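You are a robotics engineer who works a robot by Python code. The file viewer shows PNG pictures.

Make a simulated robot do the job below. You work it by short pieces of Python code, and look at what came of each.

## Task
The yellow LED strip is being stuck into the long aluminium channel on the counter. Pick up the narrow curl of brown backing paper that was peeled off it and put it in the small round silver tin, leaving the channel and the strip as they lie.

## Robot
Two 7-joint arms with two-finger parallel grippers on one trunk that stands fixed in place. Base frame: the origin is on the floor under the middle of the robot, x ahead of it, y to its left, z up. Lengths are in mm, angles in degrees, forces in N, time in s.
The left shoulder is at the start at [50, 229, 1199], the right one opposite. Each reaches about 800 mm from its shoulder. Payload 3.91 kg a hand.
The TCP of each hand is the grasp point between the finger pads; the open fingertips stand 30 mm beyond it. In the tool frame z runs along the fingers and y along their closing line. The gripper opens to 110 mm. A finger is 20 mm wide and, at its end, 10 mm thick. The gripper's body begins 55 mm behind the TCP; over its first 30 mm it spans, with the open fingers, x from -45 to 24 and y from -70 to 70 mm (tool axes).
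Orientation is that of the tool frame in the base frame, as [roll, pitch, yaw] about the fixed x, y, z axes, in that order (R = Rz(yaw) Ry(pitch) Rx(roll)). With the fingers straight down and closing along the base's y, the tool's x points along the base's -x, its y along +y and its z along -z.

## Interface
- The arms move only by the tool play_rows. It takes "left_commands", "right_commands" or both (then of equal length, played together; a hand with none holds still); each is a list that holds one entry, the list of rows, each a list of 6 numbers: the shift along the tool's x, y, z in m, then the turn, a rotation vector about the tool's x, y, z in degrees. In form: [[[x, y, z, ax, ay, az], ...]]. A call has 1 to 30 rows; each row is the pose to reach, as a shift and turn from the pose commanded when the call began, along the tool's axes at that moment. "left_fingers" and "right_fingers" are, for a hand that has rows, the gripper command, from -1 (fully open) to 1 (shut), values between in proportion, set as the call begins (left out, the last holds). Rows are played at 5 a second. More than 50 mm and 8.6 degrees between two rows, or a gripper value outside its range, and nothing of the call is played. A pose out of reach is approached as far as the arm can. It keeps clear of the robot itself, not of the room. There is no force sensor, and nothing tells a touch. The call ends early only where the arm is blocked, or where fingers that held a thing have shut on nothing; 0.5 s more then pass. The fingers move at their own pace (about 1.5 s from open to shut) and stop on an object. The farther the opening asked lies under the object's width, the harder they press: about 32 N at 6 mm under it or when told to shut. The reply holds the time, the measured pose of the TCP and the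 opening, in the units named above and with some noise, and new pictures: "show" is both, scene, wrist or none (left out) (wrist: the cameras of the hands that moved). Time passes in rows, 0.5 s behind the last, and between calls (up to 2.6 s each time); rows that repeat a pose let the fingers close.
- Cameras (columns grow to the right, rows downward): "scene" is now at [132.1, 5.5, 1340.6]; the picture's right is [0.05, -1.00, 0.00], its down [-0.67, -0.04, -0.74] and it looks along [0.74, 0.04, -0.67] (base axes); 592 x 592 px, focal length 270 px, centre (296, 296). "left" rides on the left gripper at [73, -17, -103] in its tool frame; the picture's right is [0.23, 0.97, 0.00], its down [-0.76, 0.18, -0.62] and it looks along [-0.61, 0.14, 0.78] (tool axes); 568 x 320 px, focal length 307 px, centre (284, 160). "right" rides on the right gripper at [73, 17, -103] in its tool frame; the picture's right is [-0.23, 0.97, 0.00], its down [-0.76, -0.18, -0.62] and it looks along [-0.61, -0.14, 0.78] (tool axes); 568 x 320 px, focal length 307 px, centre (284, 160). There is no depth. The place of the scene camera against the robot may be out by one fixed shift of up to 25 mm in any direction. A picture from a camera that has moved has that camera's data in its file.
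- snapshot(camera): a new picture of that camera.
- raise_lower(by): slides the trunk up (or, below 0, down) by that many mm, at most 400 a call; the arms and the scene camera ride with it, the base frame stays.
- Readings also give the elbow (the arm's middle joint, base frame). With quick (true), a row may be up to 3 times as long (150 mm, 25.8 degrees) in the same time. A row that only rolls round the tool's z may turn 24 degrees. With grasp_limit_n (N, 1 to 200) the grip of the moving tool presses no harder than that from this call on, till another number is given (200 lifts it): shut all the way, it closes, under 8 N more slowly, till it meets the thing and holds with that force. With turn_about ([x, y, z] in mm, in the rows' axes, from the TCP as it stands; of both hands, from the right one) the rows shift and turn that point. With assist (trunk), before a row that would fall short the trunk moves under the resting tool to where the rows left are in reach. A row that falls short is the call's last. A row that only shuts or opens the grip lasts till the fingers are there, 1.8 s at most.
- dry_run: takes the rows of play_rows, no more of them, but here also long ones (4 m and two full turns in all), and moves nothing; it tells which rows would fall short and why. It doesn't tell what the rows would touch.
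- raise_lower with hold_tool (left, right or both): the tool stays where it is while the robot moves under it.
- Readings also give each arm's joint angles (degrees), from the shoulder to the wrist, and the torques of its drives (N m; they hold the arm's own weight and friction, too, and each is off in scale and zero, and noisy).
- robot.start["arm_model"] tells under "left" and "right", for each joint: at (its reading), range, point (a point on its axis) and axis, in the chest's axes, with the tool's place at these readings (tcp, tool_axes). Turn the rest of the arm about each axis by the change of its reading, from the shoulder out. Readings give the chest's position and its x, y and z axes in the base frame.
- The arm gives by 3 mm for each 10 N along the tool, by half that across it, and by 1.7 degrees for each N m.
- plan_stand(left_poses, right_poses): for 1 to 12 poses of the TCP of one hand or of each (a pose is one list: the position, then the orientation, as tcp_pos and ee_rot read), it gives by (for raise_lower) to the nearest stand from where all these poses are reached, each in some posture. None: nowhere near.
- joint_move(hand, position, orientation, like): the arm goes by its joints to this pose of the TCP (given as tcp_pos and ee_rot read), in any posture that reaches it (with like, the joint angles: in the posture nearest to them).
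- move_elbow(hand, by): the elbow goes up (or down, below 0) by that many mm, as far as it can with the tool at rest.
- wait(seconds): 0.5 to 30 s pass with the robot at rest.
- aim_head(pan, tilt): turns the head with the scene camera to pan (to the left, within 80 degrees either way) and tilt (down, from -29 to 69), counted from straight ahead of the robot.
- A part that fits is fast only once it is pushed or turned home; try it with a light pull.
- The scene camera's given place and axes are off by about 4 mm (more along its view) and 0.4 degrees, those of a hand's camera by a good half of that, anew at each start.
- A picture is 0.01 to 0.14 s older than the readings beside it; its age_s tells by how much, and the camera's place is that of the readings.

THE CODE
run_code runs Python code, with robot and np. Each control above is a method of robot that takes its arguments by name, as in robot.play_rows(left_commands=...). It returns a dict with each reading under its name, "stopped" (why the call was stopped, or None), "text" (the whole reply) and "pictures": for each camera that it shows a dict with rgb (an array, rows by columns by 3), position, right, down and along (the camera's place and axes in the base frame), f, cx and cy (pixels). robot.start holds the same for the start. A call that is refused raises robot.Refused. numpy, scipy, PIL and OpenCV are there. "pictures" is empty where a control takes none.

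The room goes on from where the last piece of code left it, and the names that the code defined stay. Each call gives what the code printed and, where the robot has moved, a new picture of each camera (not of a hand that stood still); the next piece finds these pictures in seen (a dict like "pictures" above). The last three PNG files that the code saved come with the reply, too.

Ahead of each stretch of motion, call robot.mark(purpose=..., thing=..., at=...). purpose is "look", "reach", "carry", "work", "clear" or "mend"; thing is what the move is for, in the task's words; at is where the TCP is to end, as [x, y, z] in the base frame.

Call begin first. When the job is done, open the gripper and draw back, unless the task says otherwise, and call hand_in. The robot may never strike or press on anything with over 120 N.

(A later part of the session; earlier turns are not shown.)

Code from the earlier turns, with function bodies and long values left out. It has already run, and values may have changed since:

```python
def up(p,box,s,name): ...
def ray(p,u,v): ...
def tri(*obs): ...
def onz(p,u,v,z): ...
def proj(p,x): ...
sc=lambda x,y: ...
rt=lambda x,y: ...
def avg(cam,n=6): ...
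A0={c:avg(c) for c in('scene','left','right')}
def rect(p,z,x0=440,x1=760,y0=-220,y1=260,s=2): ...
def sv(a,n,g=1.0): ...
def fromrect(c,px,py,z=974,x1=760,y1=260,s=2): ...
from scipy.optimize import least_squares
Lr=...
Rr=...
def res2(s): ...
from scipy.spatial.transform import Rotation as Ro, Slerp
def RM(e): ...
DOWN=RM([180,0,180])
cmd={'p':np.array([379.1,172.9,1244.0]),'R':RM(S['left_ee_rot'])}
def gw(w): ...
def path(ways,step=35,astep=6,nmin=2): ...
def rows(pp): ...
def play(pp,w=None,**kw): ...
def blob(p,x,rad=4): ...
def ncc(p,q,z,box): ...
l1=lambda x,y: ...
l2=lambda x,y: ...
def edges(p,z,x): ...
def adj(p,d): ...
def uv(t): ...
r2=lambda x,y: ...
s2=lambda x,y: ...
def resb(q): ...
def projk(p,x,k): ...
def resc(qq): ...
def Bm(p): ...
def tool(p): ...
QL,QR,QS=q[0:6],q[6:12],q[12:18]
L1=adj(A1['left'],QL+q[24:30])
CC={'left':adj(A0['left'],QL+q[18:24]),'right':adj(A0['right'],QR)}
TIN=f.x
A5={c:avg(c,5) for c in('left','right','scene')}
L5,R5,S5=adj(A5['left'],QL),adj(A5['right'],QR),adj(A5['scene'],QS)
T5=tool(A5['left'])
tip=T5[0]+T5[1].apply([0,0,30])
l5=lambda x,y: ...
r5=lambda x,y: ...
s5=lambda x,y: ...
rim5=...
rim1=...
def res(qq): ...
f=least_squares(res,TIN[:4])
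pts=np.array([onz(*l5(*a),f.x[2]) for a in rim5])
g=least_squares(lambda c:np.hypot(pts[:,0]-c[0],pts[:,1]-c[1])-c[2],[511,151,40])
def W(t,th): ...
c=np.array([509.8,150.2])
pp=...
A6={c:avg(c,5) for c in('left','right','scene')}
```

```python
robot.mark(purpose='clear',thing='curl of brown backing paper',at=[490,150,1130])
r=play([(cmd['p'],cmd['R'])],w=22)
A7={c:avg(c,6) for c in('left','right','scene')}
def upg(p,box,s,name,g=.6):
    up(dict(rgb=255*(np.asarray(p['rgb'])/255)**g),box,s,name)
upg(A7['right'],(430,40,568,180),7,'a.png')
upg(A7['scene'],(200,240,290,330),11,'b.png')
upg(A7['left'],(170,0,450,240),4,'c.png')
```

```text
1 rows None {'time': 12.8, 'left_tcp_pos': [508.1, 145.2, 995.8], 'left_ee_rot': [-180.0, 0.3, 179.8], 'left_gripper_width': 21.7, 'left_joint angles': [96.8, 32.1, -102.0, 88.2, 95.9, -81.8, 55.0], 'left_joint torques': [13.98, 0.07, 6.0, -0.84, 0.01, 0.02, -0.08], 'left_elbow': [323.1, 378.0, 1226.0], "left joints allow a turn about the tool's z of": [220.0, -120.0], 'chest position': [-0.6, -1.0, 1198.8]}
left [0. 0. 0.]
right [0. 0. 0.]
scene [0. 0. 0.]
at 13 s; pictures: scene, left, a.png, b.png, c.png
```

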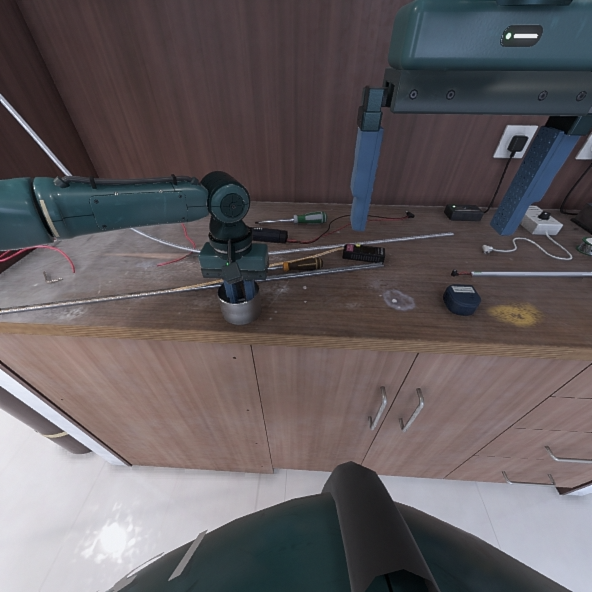

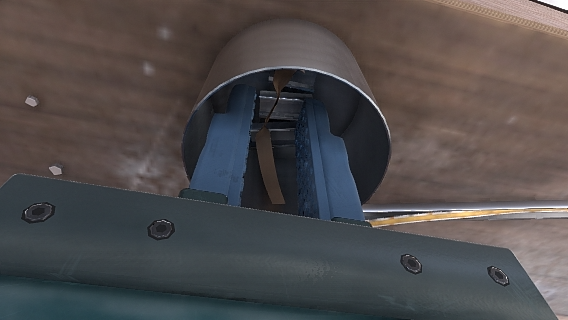

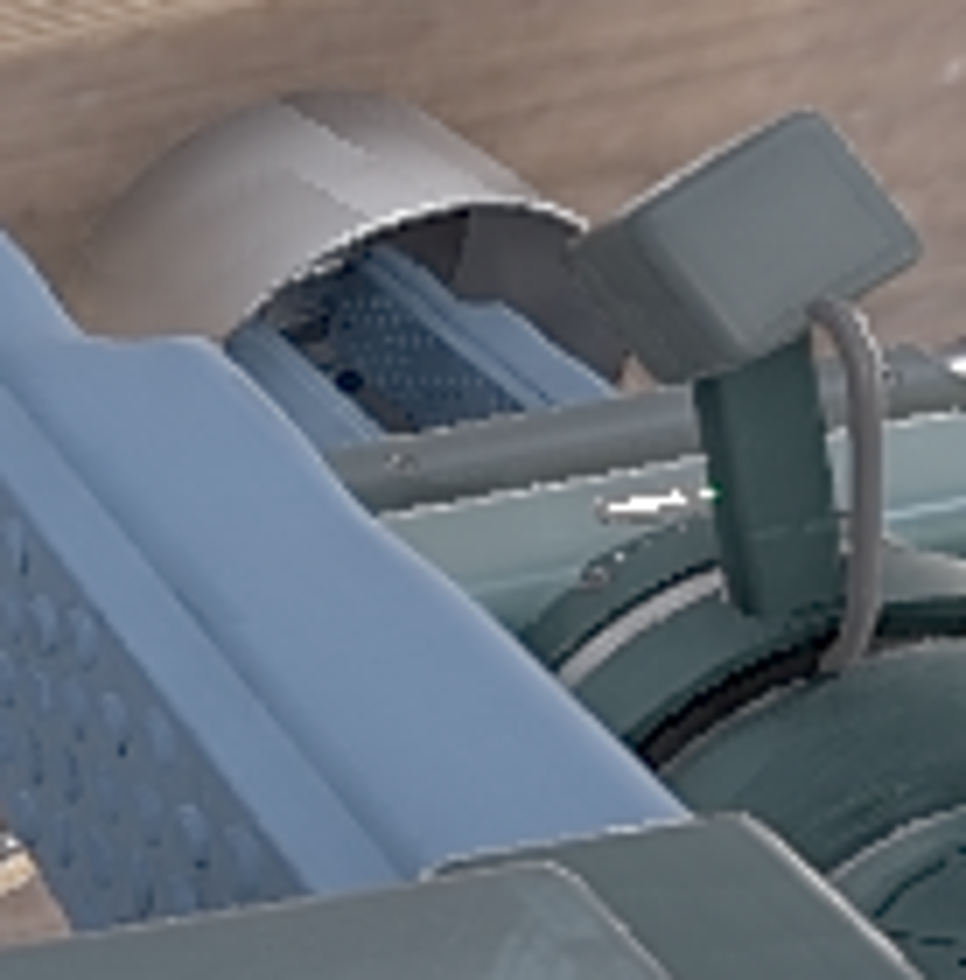

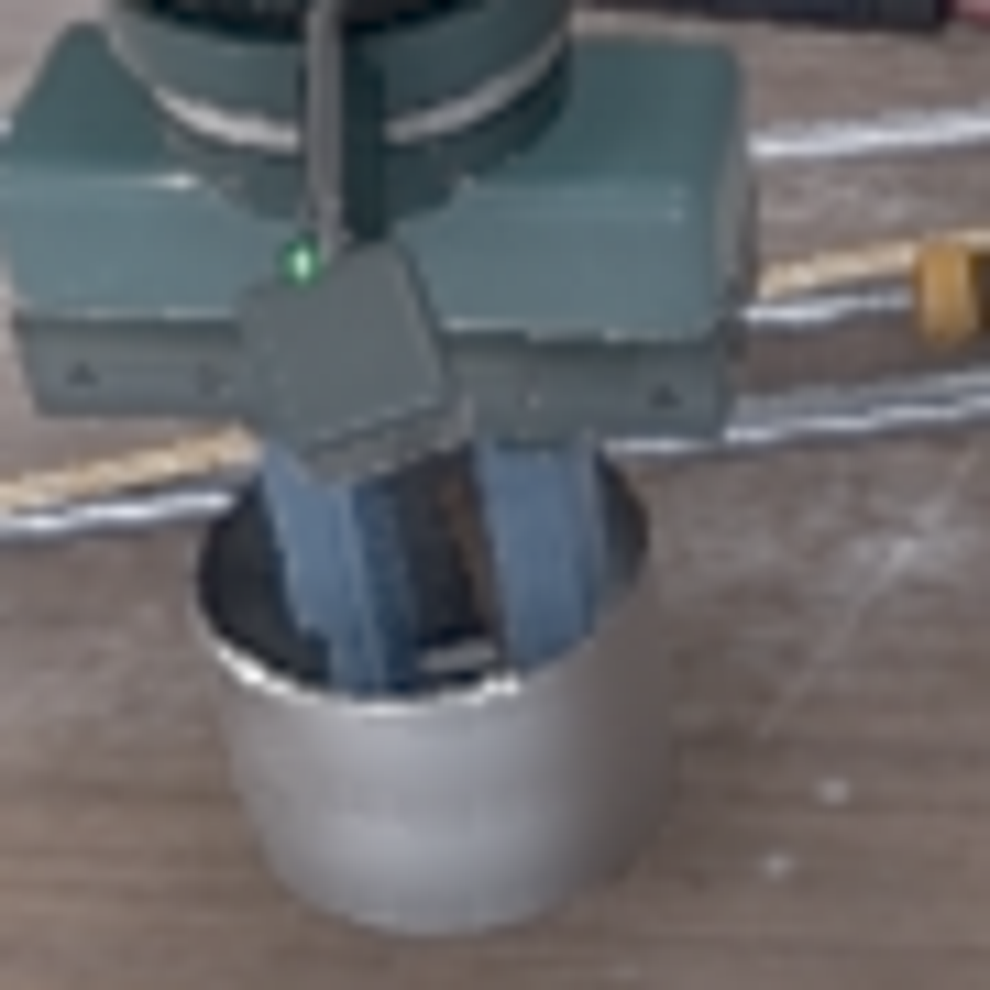

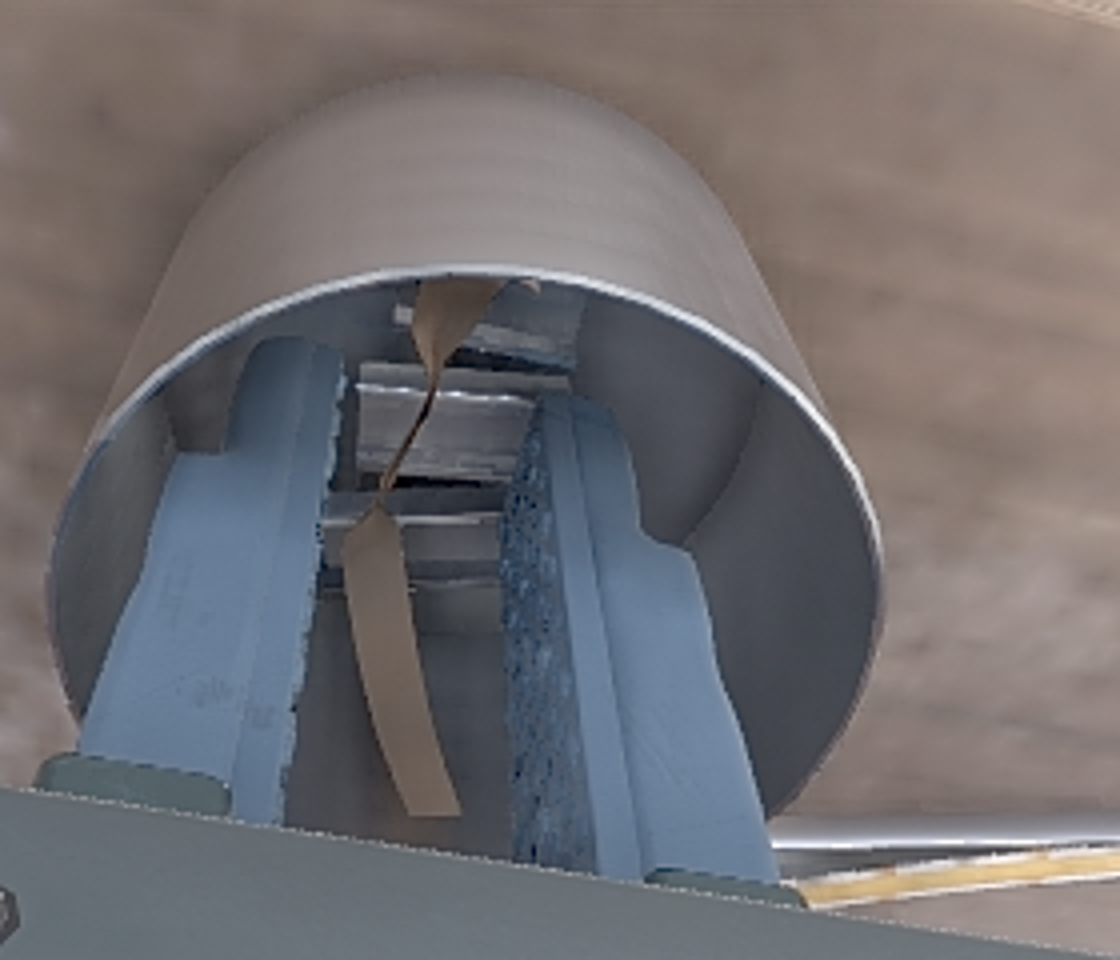

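```python
r=play(path([(cmd['p']+[0,0,68],DOWN)],step=20))
A8={c:avg(c,4) for c in('left',)}
r=play(path([([490,150,1130],DOWN)],step=25),w=110)
A9={c:avg(c,6) for c in('left','right','scene')}
upg(A9['right'],(430,40,568,180),7,'a.png')
upg(A8['left'],(190,0,400,180),5,'b.png')
upg(A9['left'],(200,0,380,130),6,'c.png')
```

```text
5 rows None {'time': 14.3, 'left_tcp_pos': [507.6, 146.3, 1062.6], 'left_ee_rot': [-180.0, 0.3, 179.8], 'left_gripper_width': 21.7, 'left_joint angles': [103.2, 32.3, -99.2, 87.5, 101.0, -88.3, 54.1], 'left_joint torques': [13.43, -0.38, 5.8, -1.51, 0.02, -0.05, -0.07], 'left_elbow': [318.7, 381.0, 1257.0], "left joints allow a turn about the tool's z of": [220.0, -120.0], 'chest position': [-0.6, -1.1, 1199.0]}
left [0. 0. 0.]
4 rows None {'time': 15.6, 'left_tcp_pos': [488.3, 148.8, 1129.9], 'left_ee_rot': [-180.0, 0.1, 179.8], 'left_gripper_width': 109.8, 'left_joint angles': [108.9, 33.6, -94.8, 89.2, 105.7, -95.9, 55.6], 'left_joint torques': [12.56, -0.36, 5.92, -1.63, 0.02, 0.01, -0.04], 'left_elbow': [304.6, 380.6, 1283.3], "left joints allow a turn about the tool's z of": [230.0, -120.0], 'chest position': [-0.5, -1.0, 1199.0]}
left [0. 0. 0.]
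right [0. 0. 0.]
scene [0. 0. 0.]
at 16 s; pictures: scene, left, a.png, b.png, c.png
```

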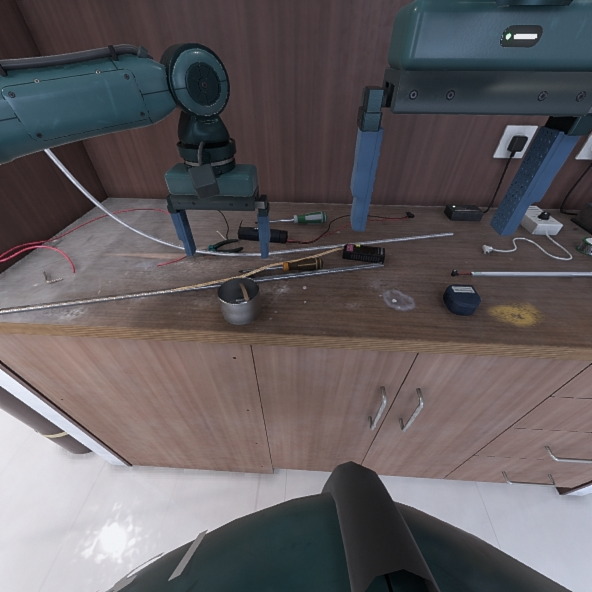

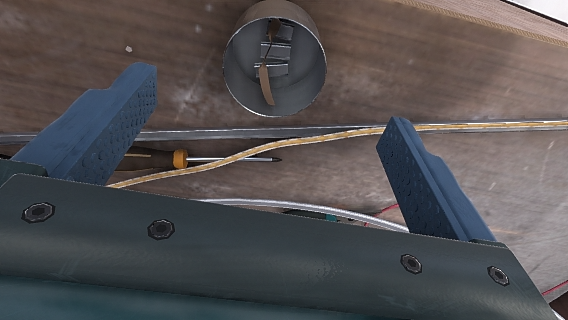

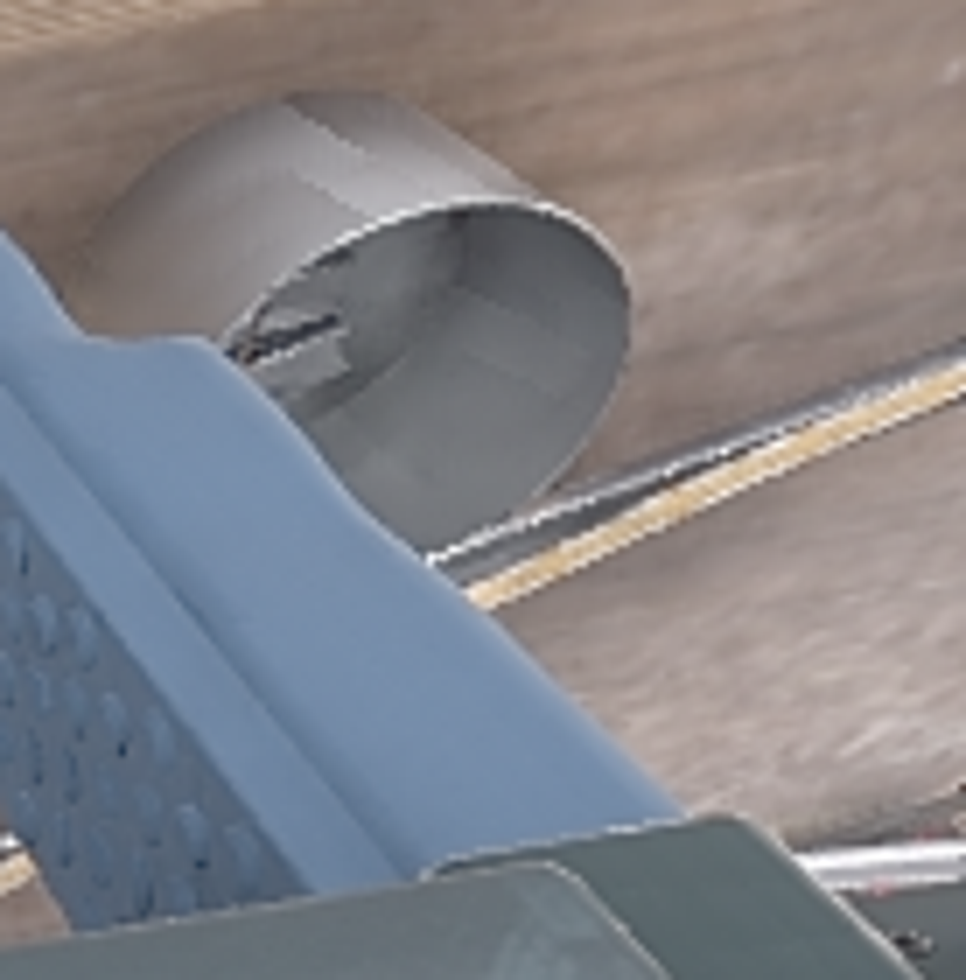

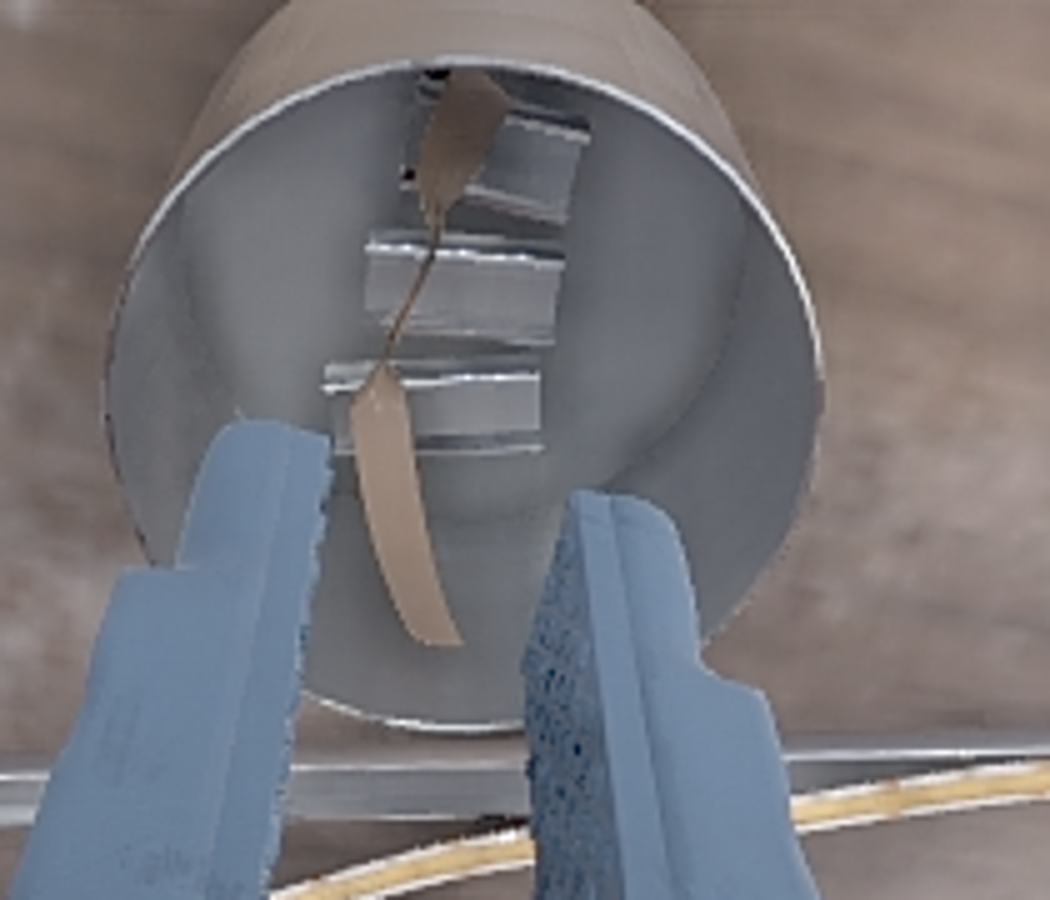

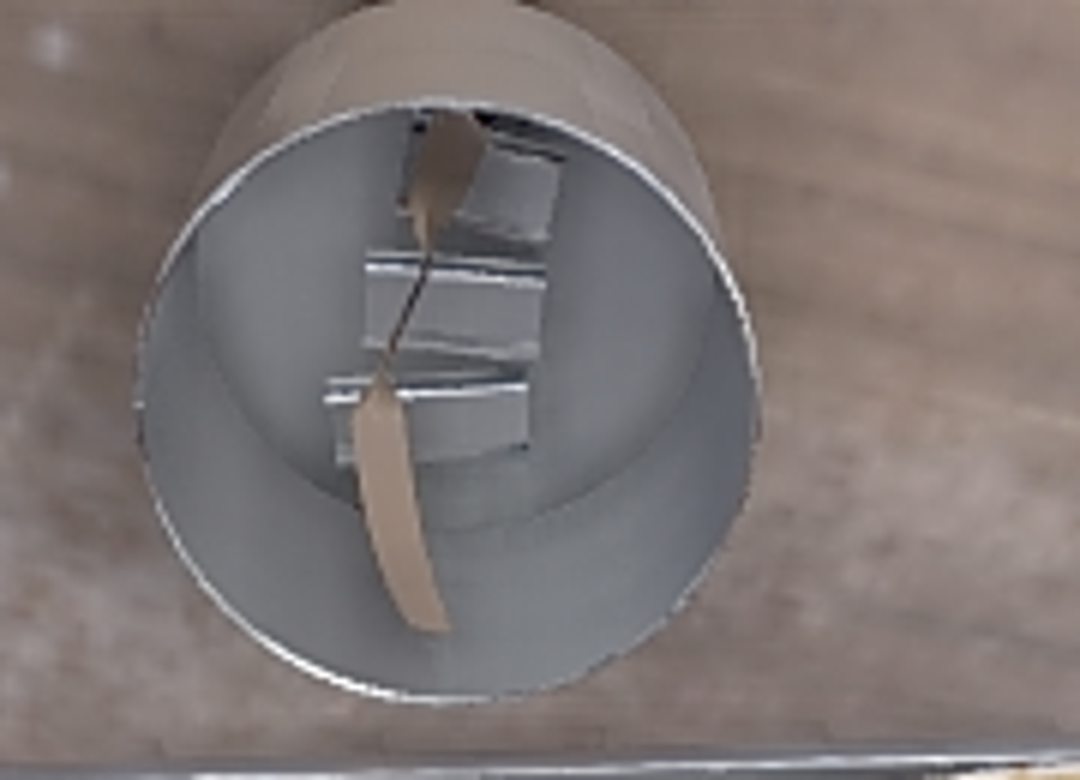

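```python
L7,L8,L9=[adj(a['left'],QL) for a in(A7,A8,A9)]
print('far',tri((L7,170+461/4,815/4),(L8,190+463/5,645/5),(L9,200+451/6,632/6)))
print('near',tri((L7,170+538/4,293/4),(L8,190+513/5,103/5),(L9,200+490/6,136/6)))
a=np.vstack([A0['scene']['rgb'][185:350],A9['scene']['rgb'][185:350],3*np.abs(A9['scene']['rgb']-A0['scene']['rgb'])[185:350]])
up(dict(rgb=np.clip(a,0,255)),(0,0,592,495),2,'a.png')
```

```text
far (array([543.1, 157.9, 991.9]), [0.2, 0.8, 0.6])
near (array([474.3, 147.9, 999. ]), [0.3, 0.6, 0.6])
at 16 s; pictures: a.png
```

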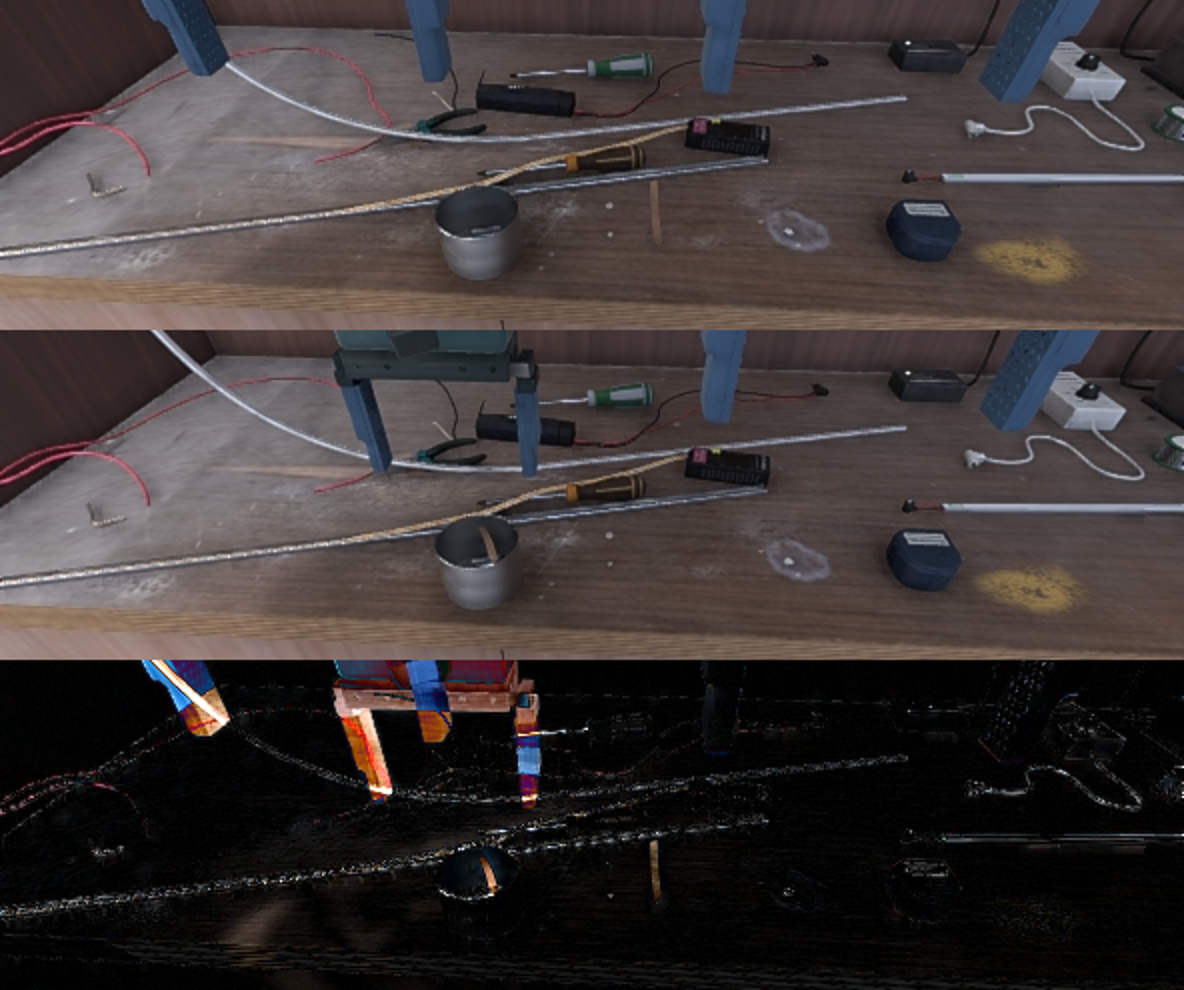

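Request:
hand_in()

```text
Handed in.
```

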